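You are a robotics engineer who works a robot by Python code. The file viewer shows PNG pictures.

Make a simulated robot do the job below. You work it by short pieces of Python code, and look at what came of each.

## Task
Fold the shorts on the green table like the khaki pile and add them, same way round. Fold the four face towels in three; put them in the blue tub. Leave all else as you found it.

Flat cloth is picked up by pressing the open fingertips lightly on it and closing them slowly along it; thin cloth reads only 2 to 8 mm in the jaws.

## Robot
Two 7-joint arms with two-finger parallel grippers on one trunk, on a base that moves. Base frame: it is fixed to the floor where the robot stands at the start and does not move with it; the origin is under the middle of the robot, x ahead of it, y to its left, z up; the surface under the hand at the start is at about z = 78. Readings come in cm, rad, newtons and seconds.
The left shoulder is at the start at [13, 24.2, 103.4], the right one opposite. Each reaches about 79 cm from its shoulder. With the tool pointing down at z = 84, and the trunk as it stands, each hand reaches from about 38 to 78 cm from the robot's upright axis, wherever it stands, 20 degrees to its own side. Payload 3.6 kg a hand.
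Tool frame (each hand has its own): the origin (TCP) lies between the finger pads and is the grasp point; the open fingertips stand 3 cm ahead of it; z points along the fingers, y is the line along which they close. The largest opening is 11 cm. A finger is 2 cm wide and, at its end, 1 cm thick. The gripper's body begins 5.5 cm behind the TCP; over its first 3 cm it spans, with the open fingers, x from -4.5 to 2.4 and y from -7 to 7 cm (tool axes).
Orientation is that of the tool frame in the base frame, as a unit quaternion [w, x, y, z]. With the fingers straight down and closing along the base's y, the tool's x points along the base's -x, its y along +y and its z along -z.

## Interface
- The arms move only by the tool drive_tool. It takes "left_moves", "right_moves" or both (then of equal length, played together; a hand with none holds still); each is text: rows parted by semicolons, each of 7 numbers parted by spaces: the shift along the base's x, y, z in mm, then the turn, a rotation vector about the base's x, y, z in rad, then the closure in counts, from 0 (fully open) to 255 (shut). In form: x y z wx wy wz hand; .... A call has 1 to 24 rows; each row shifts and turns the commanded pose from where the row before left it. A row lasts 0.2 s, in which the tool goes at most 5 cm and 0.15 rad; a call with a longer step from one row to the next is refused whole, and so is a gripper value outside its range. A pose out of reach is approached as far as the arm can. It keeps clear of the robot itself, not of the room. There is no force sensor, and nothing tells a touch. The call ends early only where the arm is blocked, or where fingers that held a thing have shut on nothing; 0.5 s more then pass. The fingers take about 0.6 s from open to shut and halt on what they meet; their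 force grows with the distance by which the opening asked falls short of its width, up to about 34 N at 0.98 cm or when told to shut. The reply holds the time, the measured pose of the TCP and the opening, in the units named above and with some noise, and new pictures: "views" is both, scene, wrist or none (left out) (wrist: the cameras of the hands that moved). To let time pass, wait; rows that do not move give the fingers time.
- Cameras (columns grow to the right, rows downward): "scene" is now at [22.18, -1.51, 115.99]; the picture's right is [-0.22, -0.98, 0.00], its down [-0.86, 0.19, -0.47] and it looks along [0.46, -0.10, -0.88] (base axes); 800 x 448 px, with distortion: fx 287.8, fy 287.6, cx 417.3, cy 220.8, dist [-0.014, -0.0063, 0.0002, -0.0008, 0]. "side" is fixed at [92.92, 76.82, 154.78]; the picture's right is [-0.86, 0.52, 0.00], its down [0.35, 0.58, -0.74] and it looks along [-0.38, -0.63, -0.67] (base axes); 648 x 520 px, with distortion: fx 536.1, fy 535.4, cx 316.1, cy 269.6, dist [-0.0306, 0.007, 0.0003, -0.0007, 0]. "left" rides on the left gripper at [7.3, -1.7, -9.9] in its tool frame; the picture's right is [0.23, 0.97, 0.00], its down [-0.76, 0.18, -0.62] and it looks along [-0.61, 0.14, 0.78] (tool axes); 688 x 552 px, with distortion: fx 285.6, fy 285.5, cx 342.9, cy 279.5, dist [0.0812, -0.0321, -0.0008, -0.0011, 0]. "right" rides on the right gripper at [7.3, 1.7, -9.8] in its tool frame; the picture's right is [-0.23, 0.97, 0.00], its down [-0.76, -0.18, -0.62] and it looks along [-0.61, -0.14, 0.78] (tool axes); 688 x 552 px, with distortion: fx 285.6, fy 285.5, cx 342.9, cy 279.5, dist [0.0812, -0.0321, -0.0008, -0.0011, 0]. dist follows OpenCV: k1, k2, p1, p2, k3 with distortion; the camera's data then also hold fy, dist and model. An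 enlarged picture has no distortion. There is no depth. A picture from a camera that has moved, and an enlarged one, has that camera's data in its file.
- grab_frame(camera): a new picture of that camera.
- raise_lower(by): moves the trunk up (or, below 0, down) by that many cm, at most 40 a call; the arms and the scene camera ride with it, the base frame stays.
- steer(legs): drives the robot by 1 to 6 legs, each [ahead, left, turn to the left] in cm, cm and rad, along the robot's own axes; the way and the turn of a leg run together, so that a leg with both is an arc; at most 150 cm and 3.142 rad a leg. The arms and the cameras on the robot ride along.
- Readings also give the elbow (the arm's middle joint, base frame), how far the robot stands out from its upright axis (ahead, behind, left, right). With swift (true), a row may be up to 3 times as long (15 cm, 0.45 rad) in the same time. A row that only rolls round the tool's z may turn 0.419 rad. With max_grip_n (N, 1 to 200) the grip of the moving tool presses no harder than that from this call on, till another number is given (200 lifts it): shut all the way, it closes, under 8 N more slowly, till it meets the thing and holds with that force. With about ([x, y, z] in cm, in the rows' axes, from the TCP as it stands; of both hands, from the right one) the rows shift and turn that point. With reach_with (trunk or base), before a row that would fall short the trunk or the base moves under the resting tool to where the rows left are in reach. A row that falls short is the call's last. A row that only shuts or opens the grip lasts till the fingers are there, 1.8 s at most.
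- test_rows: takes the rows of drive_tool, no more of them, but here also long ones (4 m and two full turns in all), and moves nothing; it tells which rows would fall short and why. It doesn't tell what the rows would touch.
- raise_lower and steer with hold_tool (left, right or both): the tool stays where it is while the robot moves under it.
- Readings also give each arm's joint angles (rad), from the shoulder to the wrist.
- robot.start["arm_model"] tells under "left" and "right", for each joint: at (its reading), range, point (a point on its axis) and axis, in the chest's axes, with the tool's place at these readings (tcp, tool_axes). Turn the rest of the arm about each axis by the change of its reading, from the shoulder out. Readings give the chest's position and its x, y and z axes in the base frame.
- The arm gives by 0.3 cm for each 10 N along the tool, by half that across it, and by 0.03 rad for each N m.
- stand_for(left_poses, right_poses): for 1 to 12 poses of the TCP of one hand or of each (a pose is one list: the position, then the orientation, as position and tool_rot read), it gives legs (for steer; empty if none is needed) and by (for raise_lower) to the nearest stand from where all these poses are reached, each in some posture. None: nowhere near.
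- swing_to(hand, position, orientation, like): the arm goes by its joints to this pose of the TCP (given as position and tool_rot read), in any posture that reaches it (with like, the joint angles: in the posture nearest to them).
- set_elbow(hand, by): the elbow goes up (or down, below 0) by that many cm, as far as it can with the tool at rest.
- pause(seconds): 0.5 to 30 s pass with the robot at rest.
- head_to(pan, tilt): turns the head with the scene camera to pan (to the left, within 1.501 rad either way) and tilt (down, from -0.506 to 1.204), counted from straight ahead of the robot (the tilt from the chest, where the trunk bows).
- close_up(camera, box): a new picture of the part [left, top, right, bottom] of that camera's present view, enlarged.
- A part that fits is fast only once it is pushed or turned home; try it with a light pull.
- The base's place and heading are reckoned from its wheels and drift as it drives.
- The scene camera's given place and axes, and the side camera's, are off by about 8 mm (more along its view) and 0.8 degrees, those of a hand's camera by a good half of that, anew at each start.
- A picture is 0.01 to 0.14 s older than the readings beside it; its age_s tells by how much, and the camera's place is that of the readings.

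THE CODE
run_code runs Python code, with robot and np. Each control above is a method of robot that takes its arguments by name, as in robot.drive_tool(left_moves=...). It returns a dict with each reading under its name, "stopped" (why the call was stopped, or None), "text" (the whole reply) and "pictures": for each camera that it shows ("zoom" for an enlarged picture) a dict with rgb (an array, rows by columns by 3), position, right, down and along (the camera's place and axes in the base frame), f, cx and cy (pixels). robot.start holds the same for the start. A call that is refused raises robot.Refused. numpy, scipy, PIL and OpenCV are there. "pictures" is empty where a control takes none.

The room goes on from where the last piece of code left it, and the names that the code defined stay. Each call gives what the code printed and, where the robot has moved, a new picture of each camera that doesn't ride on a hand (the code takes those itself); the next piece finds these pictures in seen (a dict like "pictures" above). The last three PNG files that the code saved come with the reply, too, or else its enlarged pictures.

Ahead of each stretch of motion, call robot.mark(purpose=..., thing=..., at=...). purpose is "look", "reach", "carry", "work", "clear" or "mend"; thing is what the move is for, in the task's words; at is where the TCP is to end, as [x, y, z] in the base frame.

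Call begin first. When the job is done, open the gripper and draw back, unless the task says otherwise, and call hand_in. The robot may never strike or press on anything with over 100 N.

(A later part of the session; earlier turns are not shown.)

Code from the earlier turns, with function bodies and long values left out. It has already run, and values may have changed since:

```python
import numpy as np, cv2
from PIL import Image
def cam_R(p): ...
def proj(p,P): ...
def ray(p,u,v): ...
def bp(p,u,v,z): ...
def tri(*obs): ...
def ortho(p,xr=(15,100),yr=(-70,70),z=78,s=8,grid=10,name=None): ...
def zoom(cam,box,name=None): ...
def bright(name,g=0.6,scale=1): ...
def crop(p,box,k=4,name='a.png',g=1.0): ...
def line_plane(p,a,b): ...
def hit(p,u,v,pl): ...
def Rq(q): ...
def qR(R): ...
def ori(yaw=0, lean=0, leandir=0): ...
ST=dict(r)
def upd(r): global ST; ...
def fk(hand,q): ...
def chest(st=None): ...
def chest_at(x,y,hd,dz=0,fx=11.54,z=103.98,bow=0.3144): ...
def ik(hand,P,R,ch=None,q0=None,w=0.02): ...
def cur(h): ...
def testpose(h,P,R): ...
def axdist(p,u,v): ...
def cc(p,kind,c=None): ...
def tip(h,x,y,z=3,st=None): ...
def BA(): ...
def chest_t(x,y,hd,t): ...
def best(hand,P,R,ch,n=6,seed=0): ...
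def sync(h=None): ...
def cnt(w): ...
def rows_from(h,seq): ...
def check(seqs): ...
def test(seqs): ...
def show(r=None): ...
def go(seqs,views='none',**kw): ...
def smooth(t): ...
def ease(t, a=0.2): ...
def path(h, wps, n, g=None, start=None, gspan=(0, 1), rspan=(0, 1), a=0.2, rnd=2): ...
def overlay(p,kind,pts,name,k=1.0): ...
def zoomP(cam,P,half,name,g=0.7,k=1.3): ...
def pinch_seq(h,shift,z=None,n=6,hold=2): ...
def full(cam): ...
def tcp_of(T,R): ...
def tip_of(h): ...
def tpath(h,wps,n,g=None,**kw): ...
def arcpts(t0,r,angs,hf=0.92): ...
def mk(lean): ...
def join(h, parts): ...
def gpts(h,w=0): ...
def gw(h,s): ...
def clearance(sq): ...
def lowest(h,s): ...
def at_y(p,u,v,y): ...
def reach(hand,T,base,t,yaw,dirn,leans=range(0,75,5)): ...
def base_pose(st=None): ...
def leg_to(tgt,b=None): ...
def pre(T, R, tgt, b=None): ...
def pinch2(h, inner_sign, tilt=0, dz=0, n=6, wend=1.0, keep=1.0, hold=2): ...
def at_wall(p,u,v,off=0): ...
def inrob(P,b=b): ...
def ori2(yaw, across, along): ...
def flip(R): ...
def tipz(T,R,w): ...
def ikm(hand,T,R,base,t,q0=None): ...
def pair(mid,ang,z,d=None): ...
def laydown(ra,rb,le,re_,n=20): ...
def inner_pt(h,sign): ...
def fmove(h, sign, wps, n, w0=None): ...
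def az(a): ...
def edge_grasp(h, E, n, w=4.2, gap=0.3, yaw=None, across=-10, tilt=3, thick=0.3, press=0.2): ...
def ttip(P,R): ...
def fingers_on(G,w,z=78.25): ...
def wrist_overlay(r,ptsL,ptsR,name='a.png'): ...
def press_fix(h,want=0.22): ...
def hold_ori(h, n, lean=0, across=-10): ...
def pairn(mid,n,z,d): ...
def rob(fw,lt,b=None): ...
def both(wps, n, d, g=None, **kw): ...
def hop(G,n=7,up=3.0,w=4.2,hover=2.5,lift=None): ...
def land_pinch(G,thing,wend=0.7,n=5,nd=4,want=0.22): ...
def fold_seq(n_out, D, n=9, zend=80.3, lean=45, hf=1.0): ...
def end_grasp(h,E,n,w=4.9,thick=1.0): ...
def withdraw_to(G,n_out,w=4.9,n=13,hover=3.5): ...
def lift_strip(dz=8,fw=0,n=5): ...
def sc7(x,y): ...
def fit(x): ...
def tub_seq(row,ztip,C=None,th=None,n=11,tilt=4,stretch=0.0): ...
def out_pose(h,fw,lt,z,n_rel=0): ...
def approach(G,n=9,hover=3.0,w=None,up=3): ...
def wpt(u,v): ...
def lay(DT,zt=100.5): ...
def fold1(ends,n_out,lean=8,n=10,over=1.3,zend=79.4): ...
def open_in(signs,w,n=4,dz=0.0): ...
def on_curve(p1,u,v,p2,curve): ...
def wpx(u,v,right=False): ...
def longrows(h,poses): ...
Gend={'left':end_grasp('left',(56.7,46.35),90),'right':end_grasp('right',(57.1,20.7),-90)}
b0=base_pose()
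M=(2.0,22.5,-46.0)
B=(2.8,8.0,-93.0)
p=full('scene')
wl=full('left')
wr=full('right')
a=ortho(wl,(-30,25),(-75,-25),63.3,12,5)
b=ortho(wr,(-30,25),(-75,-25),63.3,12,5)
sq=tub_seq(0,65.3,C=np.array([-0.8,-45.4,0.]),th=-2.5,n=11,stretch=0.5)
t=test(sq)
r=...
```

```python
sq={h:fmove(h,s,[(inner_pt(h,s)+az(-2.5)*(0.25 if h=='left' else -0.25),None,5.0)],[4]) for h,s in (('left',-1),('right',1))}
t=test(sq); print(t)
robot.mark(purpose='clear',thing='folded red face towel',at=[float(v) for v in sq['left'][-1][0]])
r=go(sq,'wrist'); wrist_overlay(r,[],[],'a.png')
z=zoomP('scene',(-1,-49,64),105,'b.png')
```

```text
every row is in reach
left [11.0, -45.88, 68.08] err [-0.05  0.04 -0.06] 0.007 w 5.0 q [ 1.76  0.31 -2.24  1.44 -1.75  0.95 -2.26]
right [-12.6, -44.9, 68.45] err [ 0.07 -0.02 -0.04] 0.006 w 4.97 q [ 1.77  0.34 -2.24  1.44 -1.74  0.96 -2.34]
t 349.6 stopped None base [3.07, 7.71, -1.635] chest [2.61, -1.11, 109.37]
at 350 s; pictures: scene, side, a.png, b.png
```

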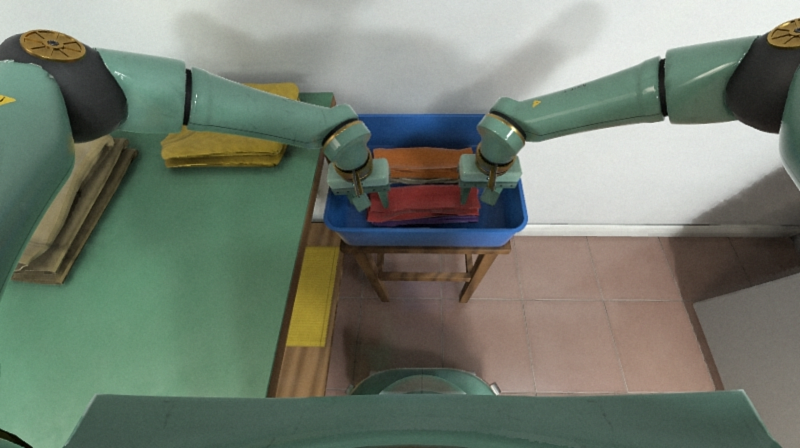

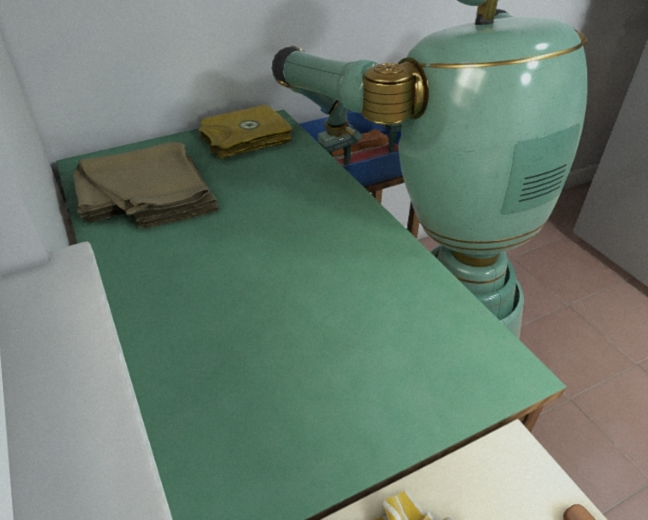

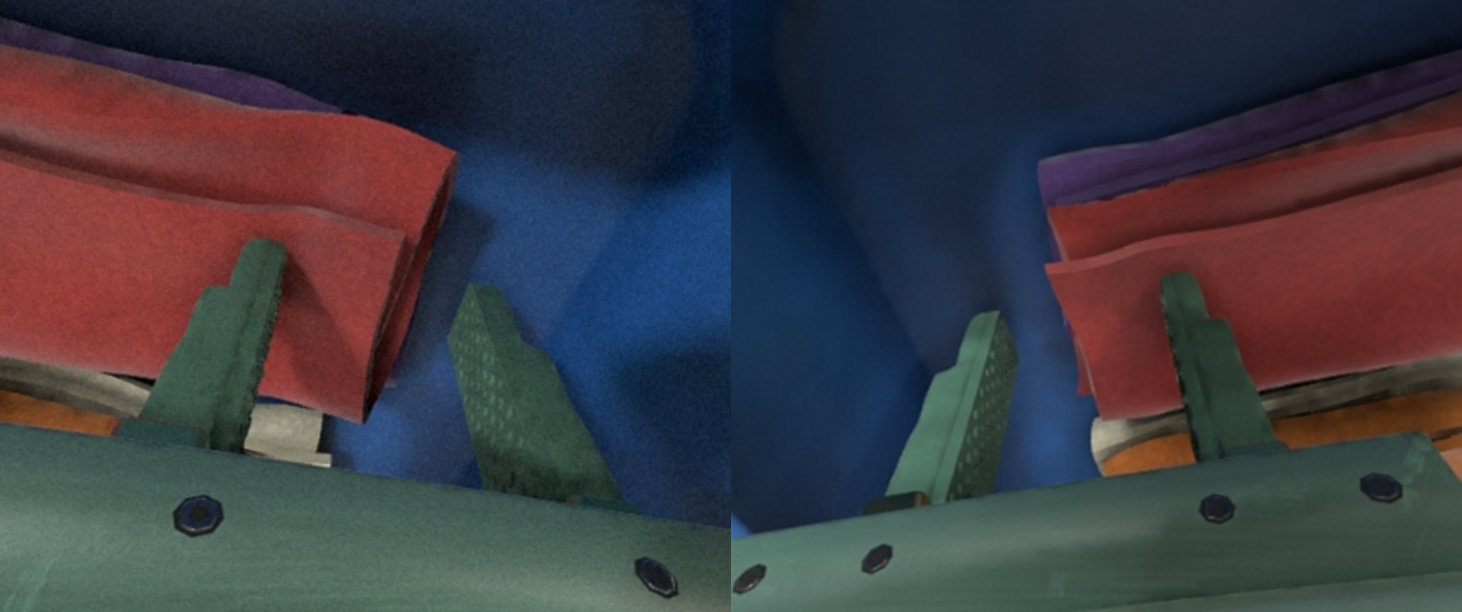

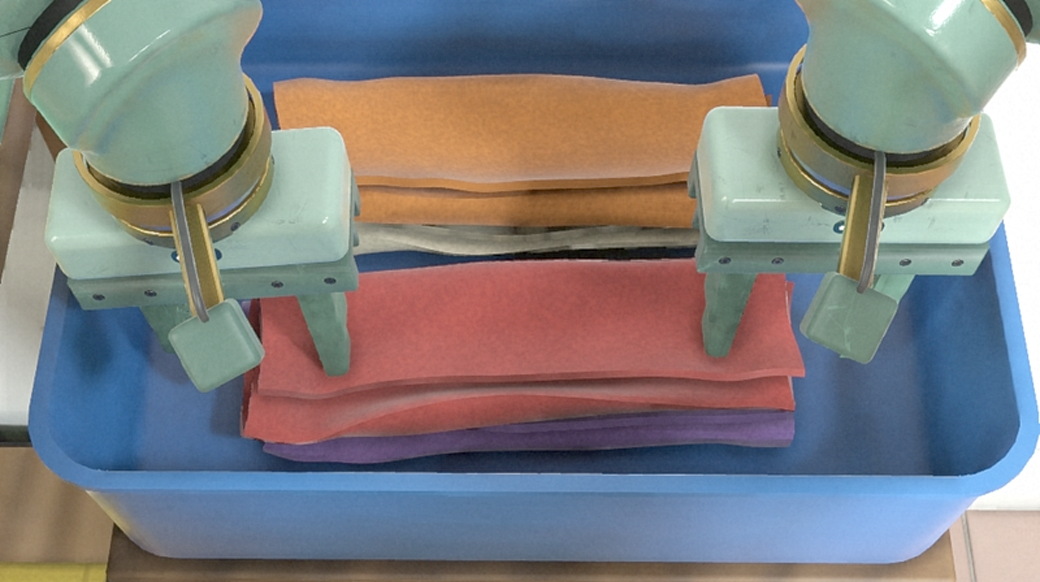

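```python
sync(); b=base_pose(); sq={}
for h,lt in (('left',14),('right',-22)):
    t0=tip_of(h); P=np.r_[rob(46,lt),93.0]
    sq[h]=tpath(h,[(np.r_[t0[:2],83.0],None),(P,ori2(b[2],0,0))],11,cnt(8.0),rspan=(.3,1),gspan=(.45,1))
t=test(sq); print(t,clearance(sq))
if 'every' in t:
    robot.mark(purpose='clear',thing='blue tub',at=[float(v) for v in sq['left'][-1][0]])
    r=go(sq); sync()
    z=zoomP('scene',(-1,-51,64),90,'b.png')
    z2=zoomP('side',(70,-43,81),90,'c.png')
    ortho(z,(-25,22),(-70,-32),65.3,16,5,'o.png')
```

```text
every row is in reach [11.8, 11.8, 11.9, 11.8, 12.3, 13.4, 15.4, 18.0, 20.9, 22.9, 23.4]
left [14.65, -38.68, 96.02] err [0.01 0.05 0.02] 0.005 w 8.01 q [ 2.46  0.57 -2.13  2.03 -1.56  1.44 -2.33]
right [-21.31, -36.47, 96.04] err [-0.02  0.09  0.04] 0.009 w 7.98 q [ 2.52  0.8  -2.22  2.08 -1.63  1.49 -2.51]
t 352.3 stopped None base [3.07, 7.71, -1.635] chest [2.62, -1.09, 109.31]
at 352 s; pictures: scene, side, b.png, c.png, o.png
```

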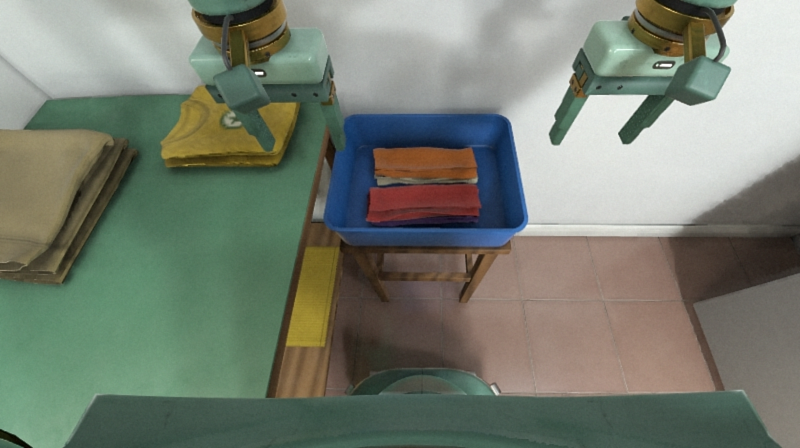

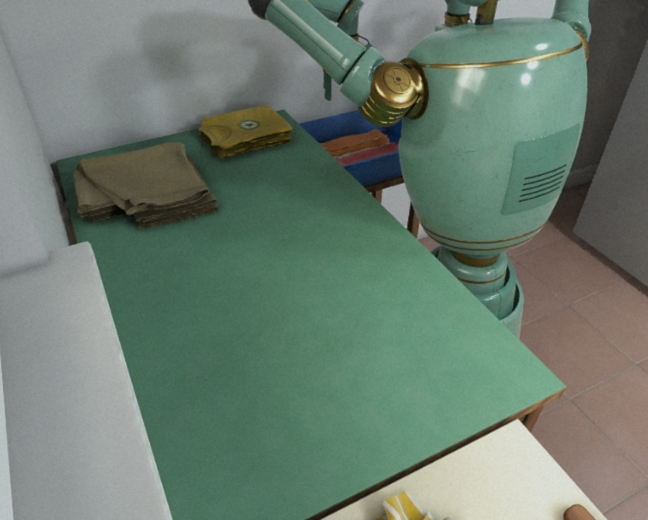

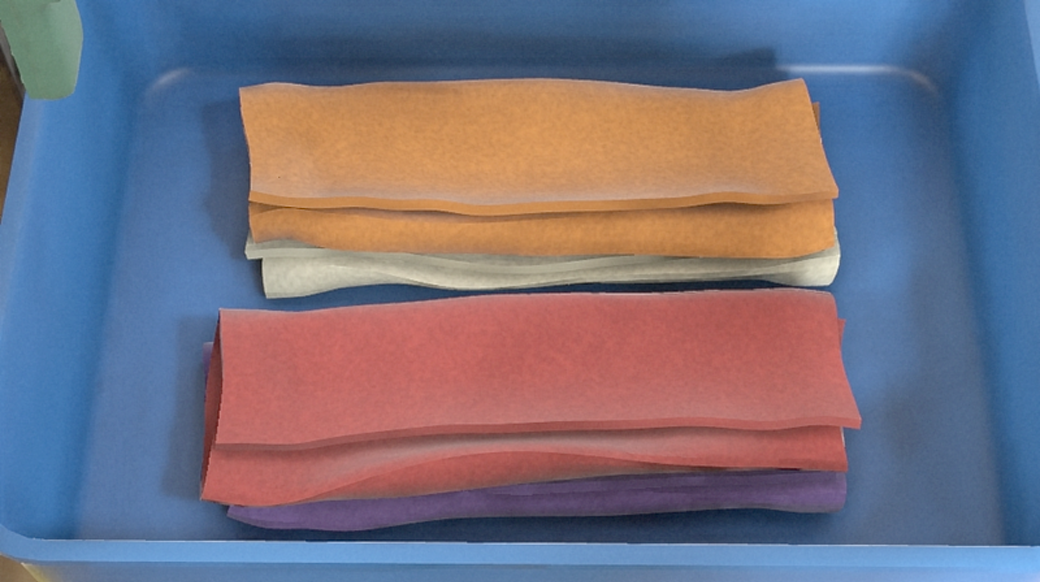

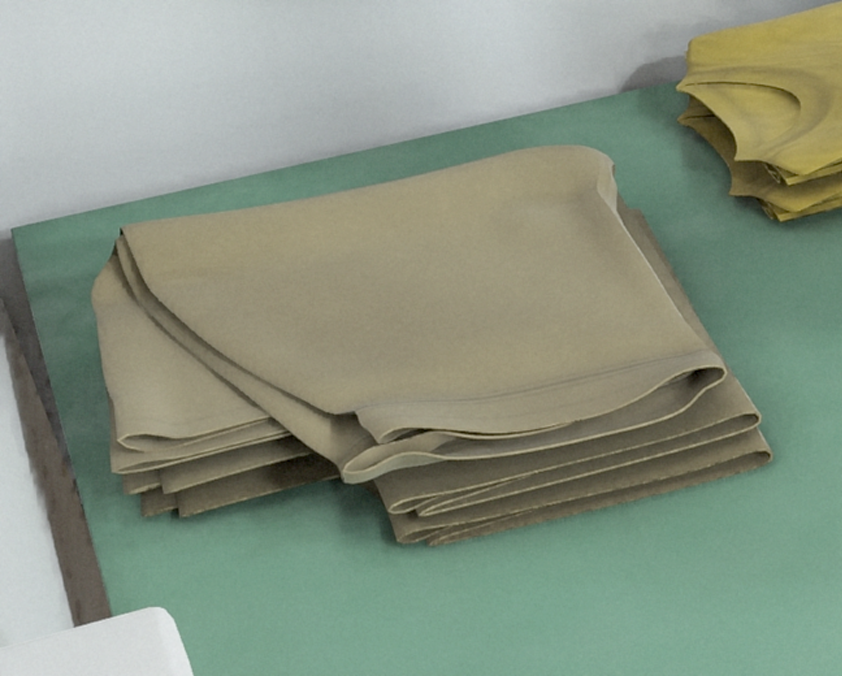

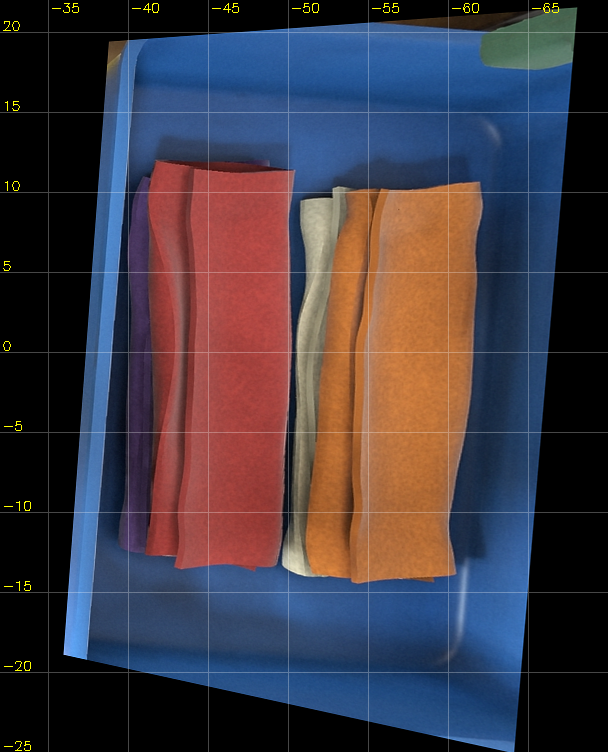

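```python
s0=robot.start['pictures']['side']['rgb']; s1=robot.grab_frame(camera='side')['pictures']['side']['rgb']
Image.fromarray(np.hstack([s0,s1])).save('a.png')
box=(50,85,460,250)
c0=cv2.resize(np.ascontiguousarray(s0[box[1]:box[3],box[0]:box[2]]),None,fx=3,fy=3,interpolation=cv2.INTER_CUBIC)
c1=cv2.resize(np.ascontiguousarray(s1[box[1]:box[3],box[0]:box[2]]),None,fx=3,fy=3,interpolation=cv2.INTER_CUBIC)
Image.fromarray(np.vstack([c0,c1])).save('b.png'); bright('b.png',0.7,1.0)
z=zoom('scene',[0,110,300,300],'c.png')
```

```text
at 352 s; pictures: a.png, b.png, c.png
```

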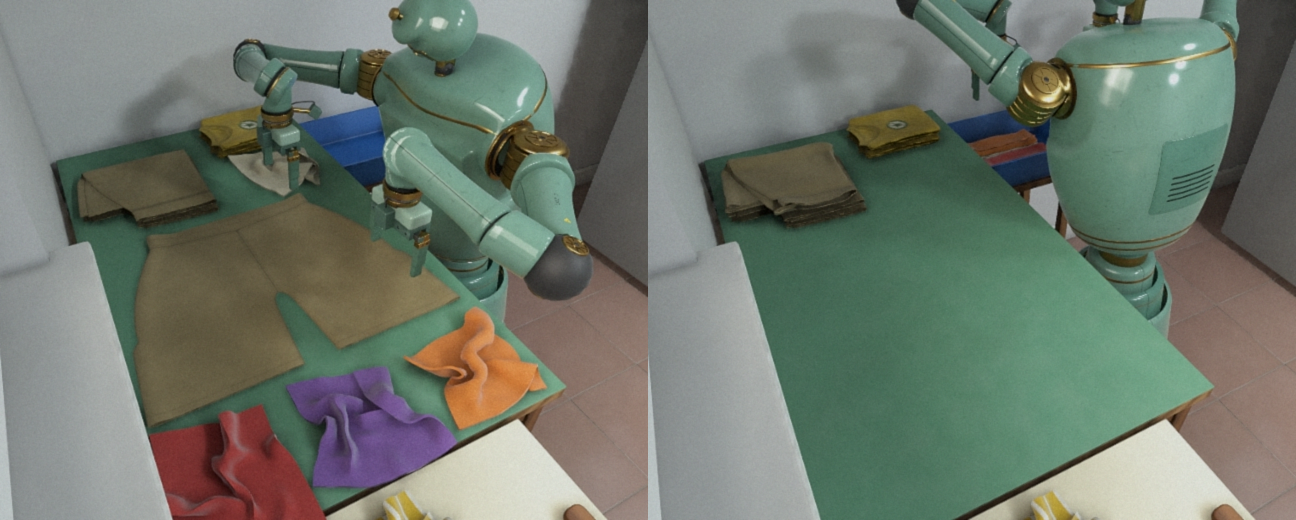

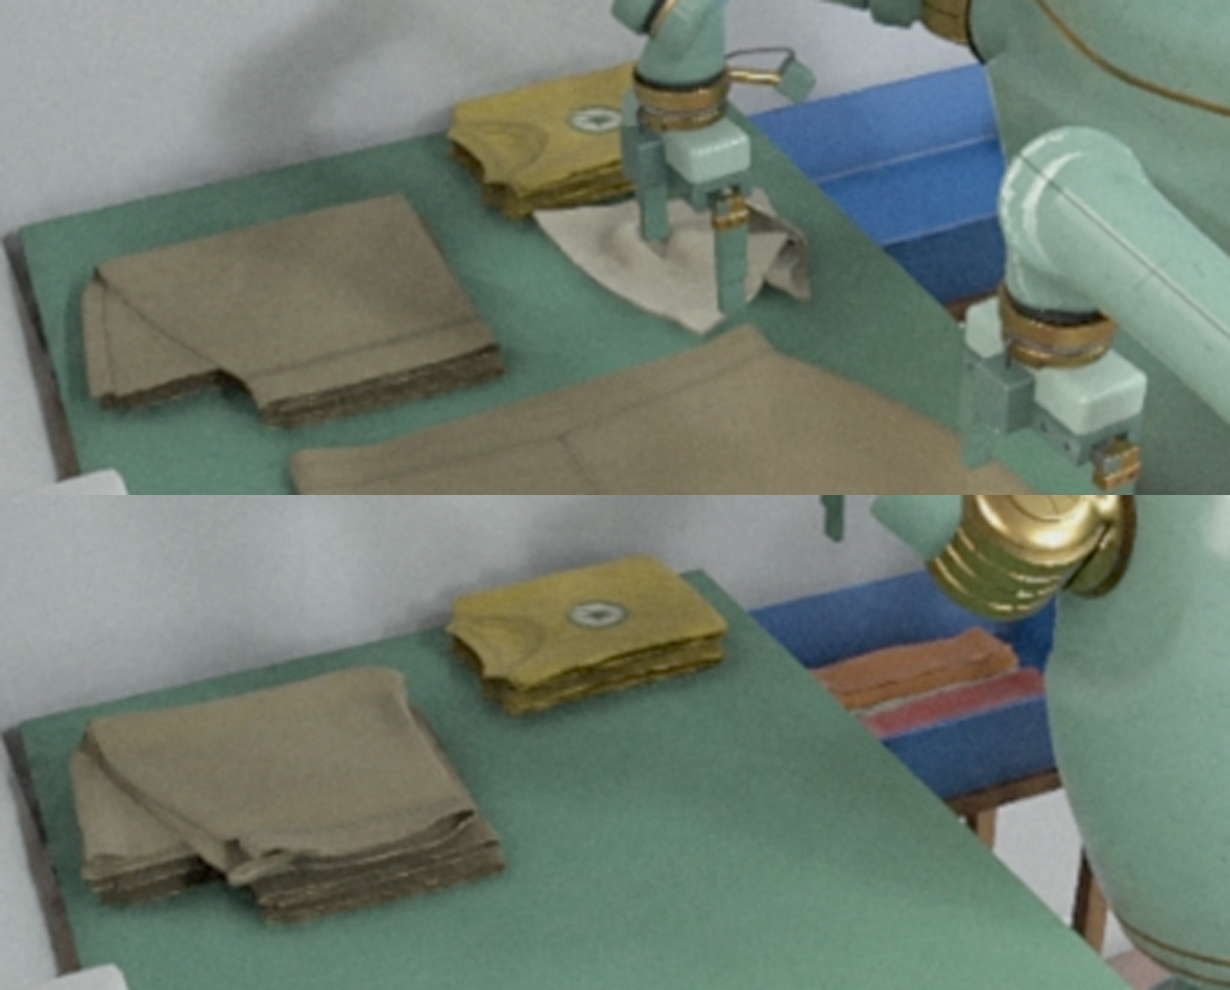

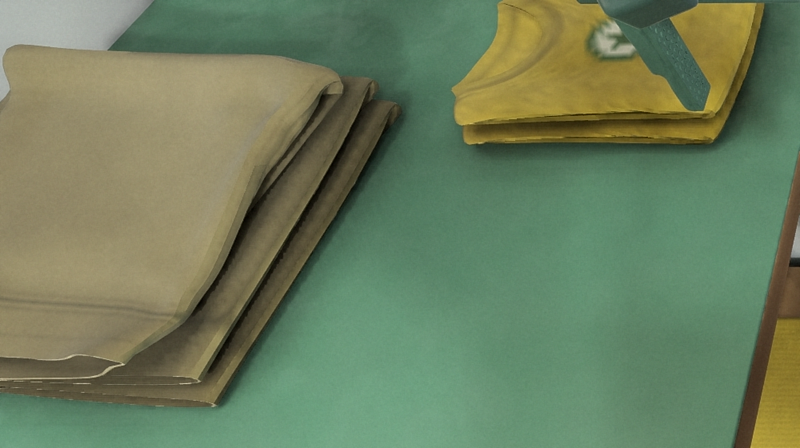

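Request:
hand_in()

```text
Handed in.
```

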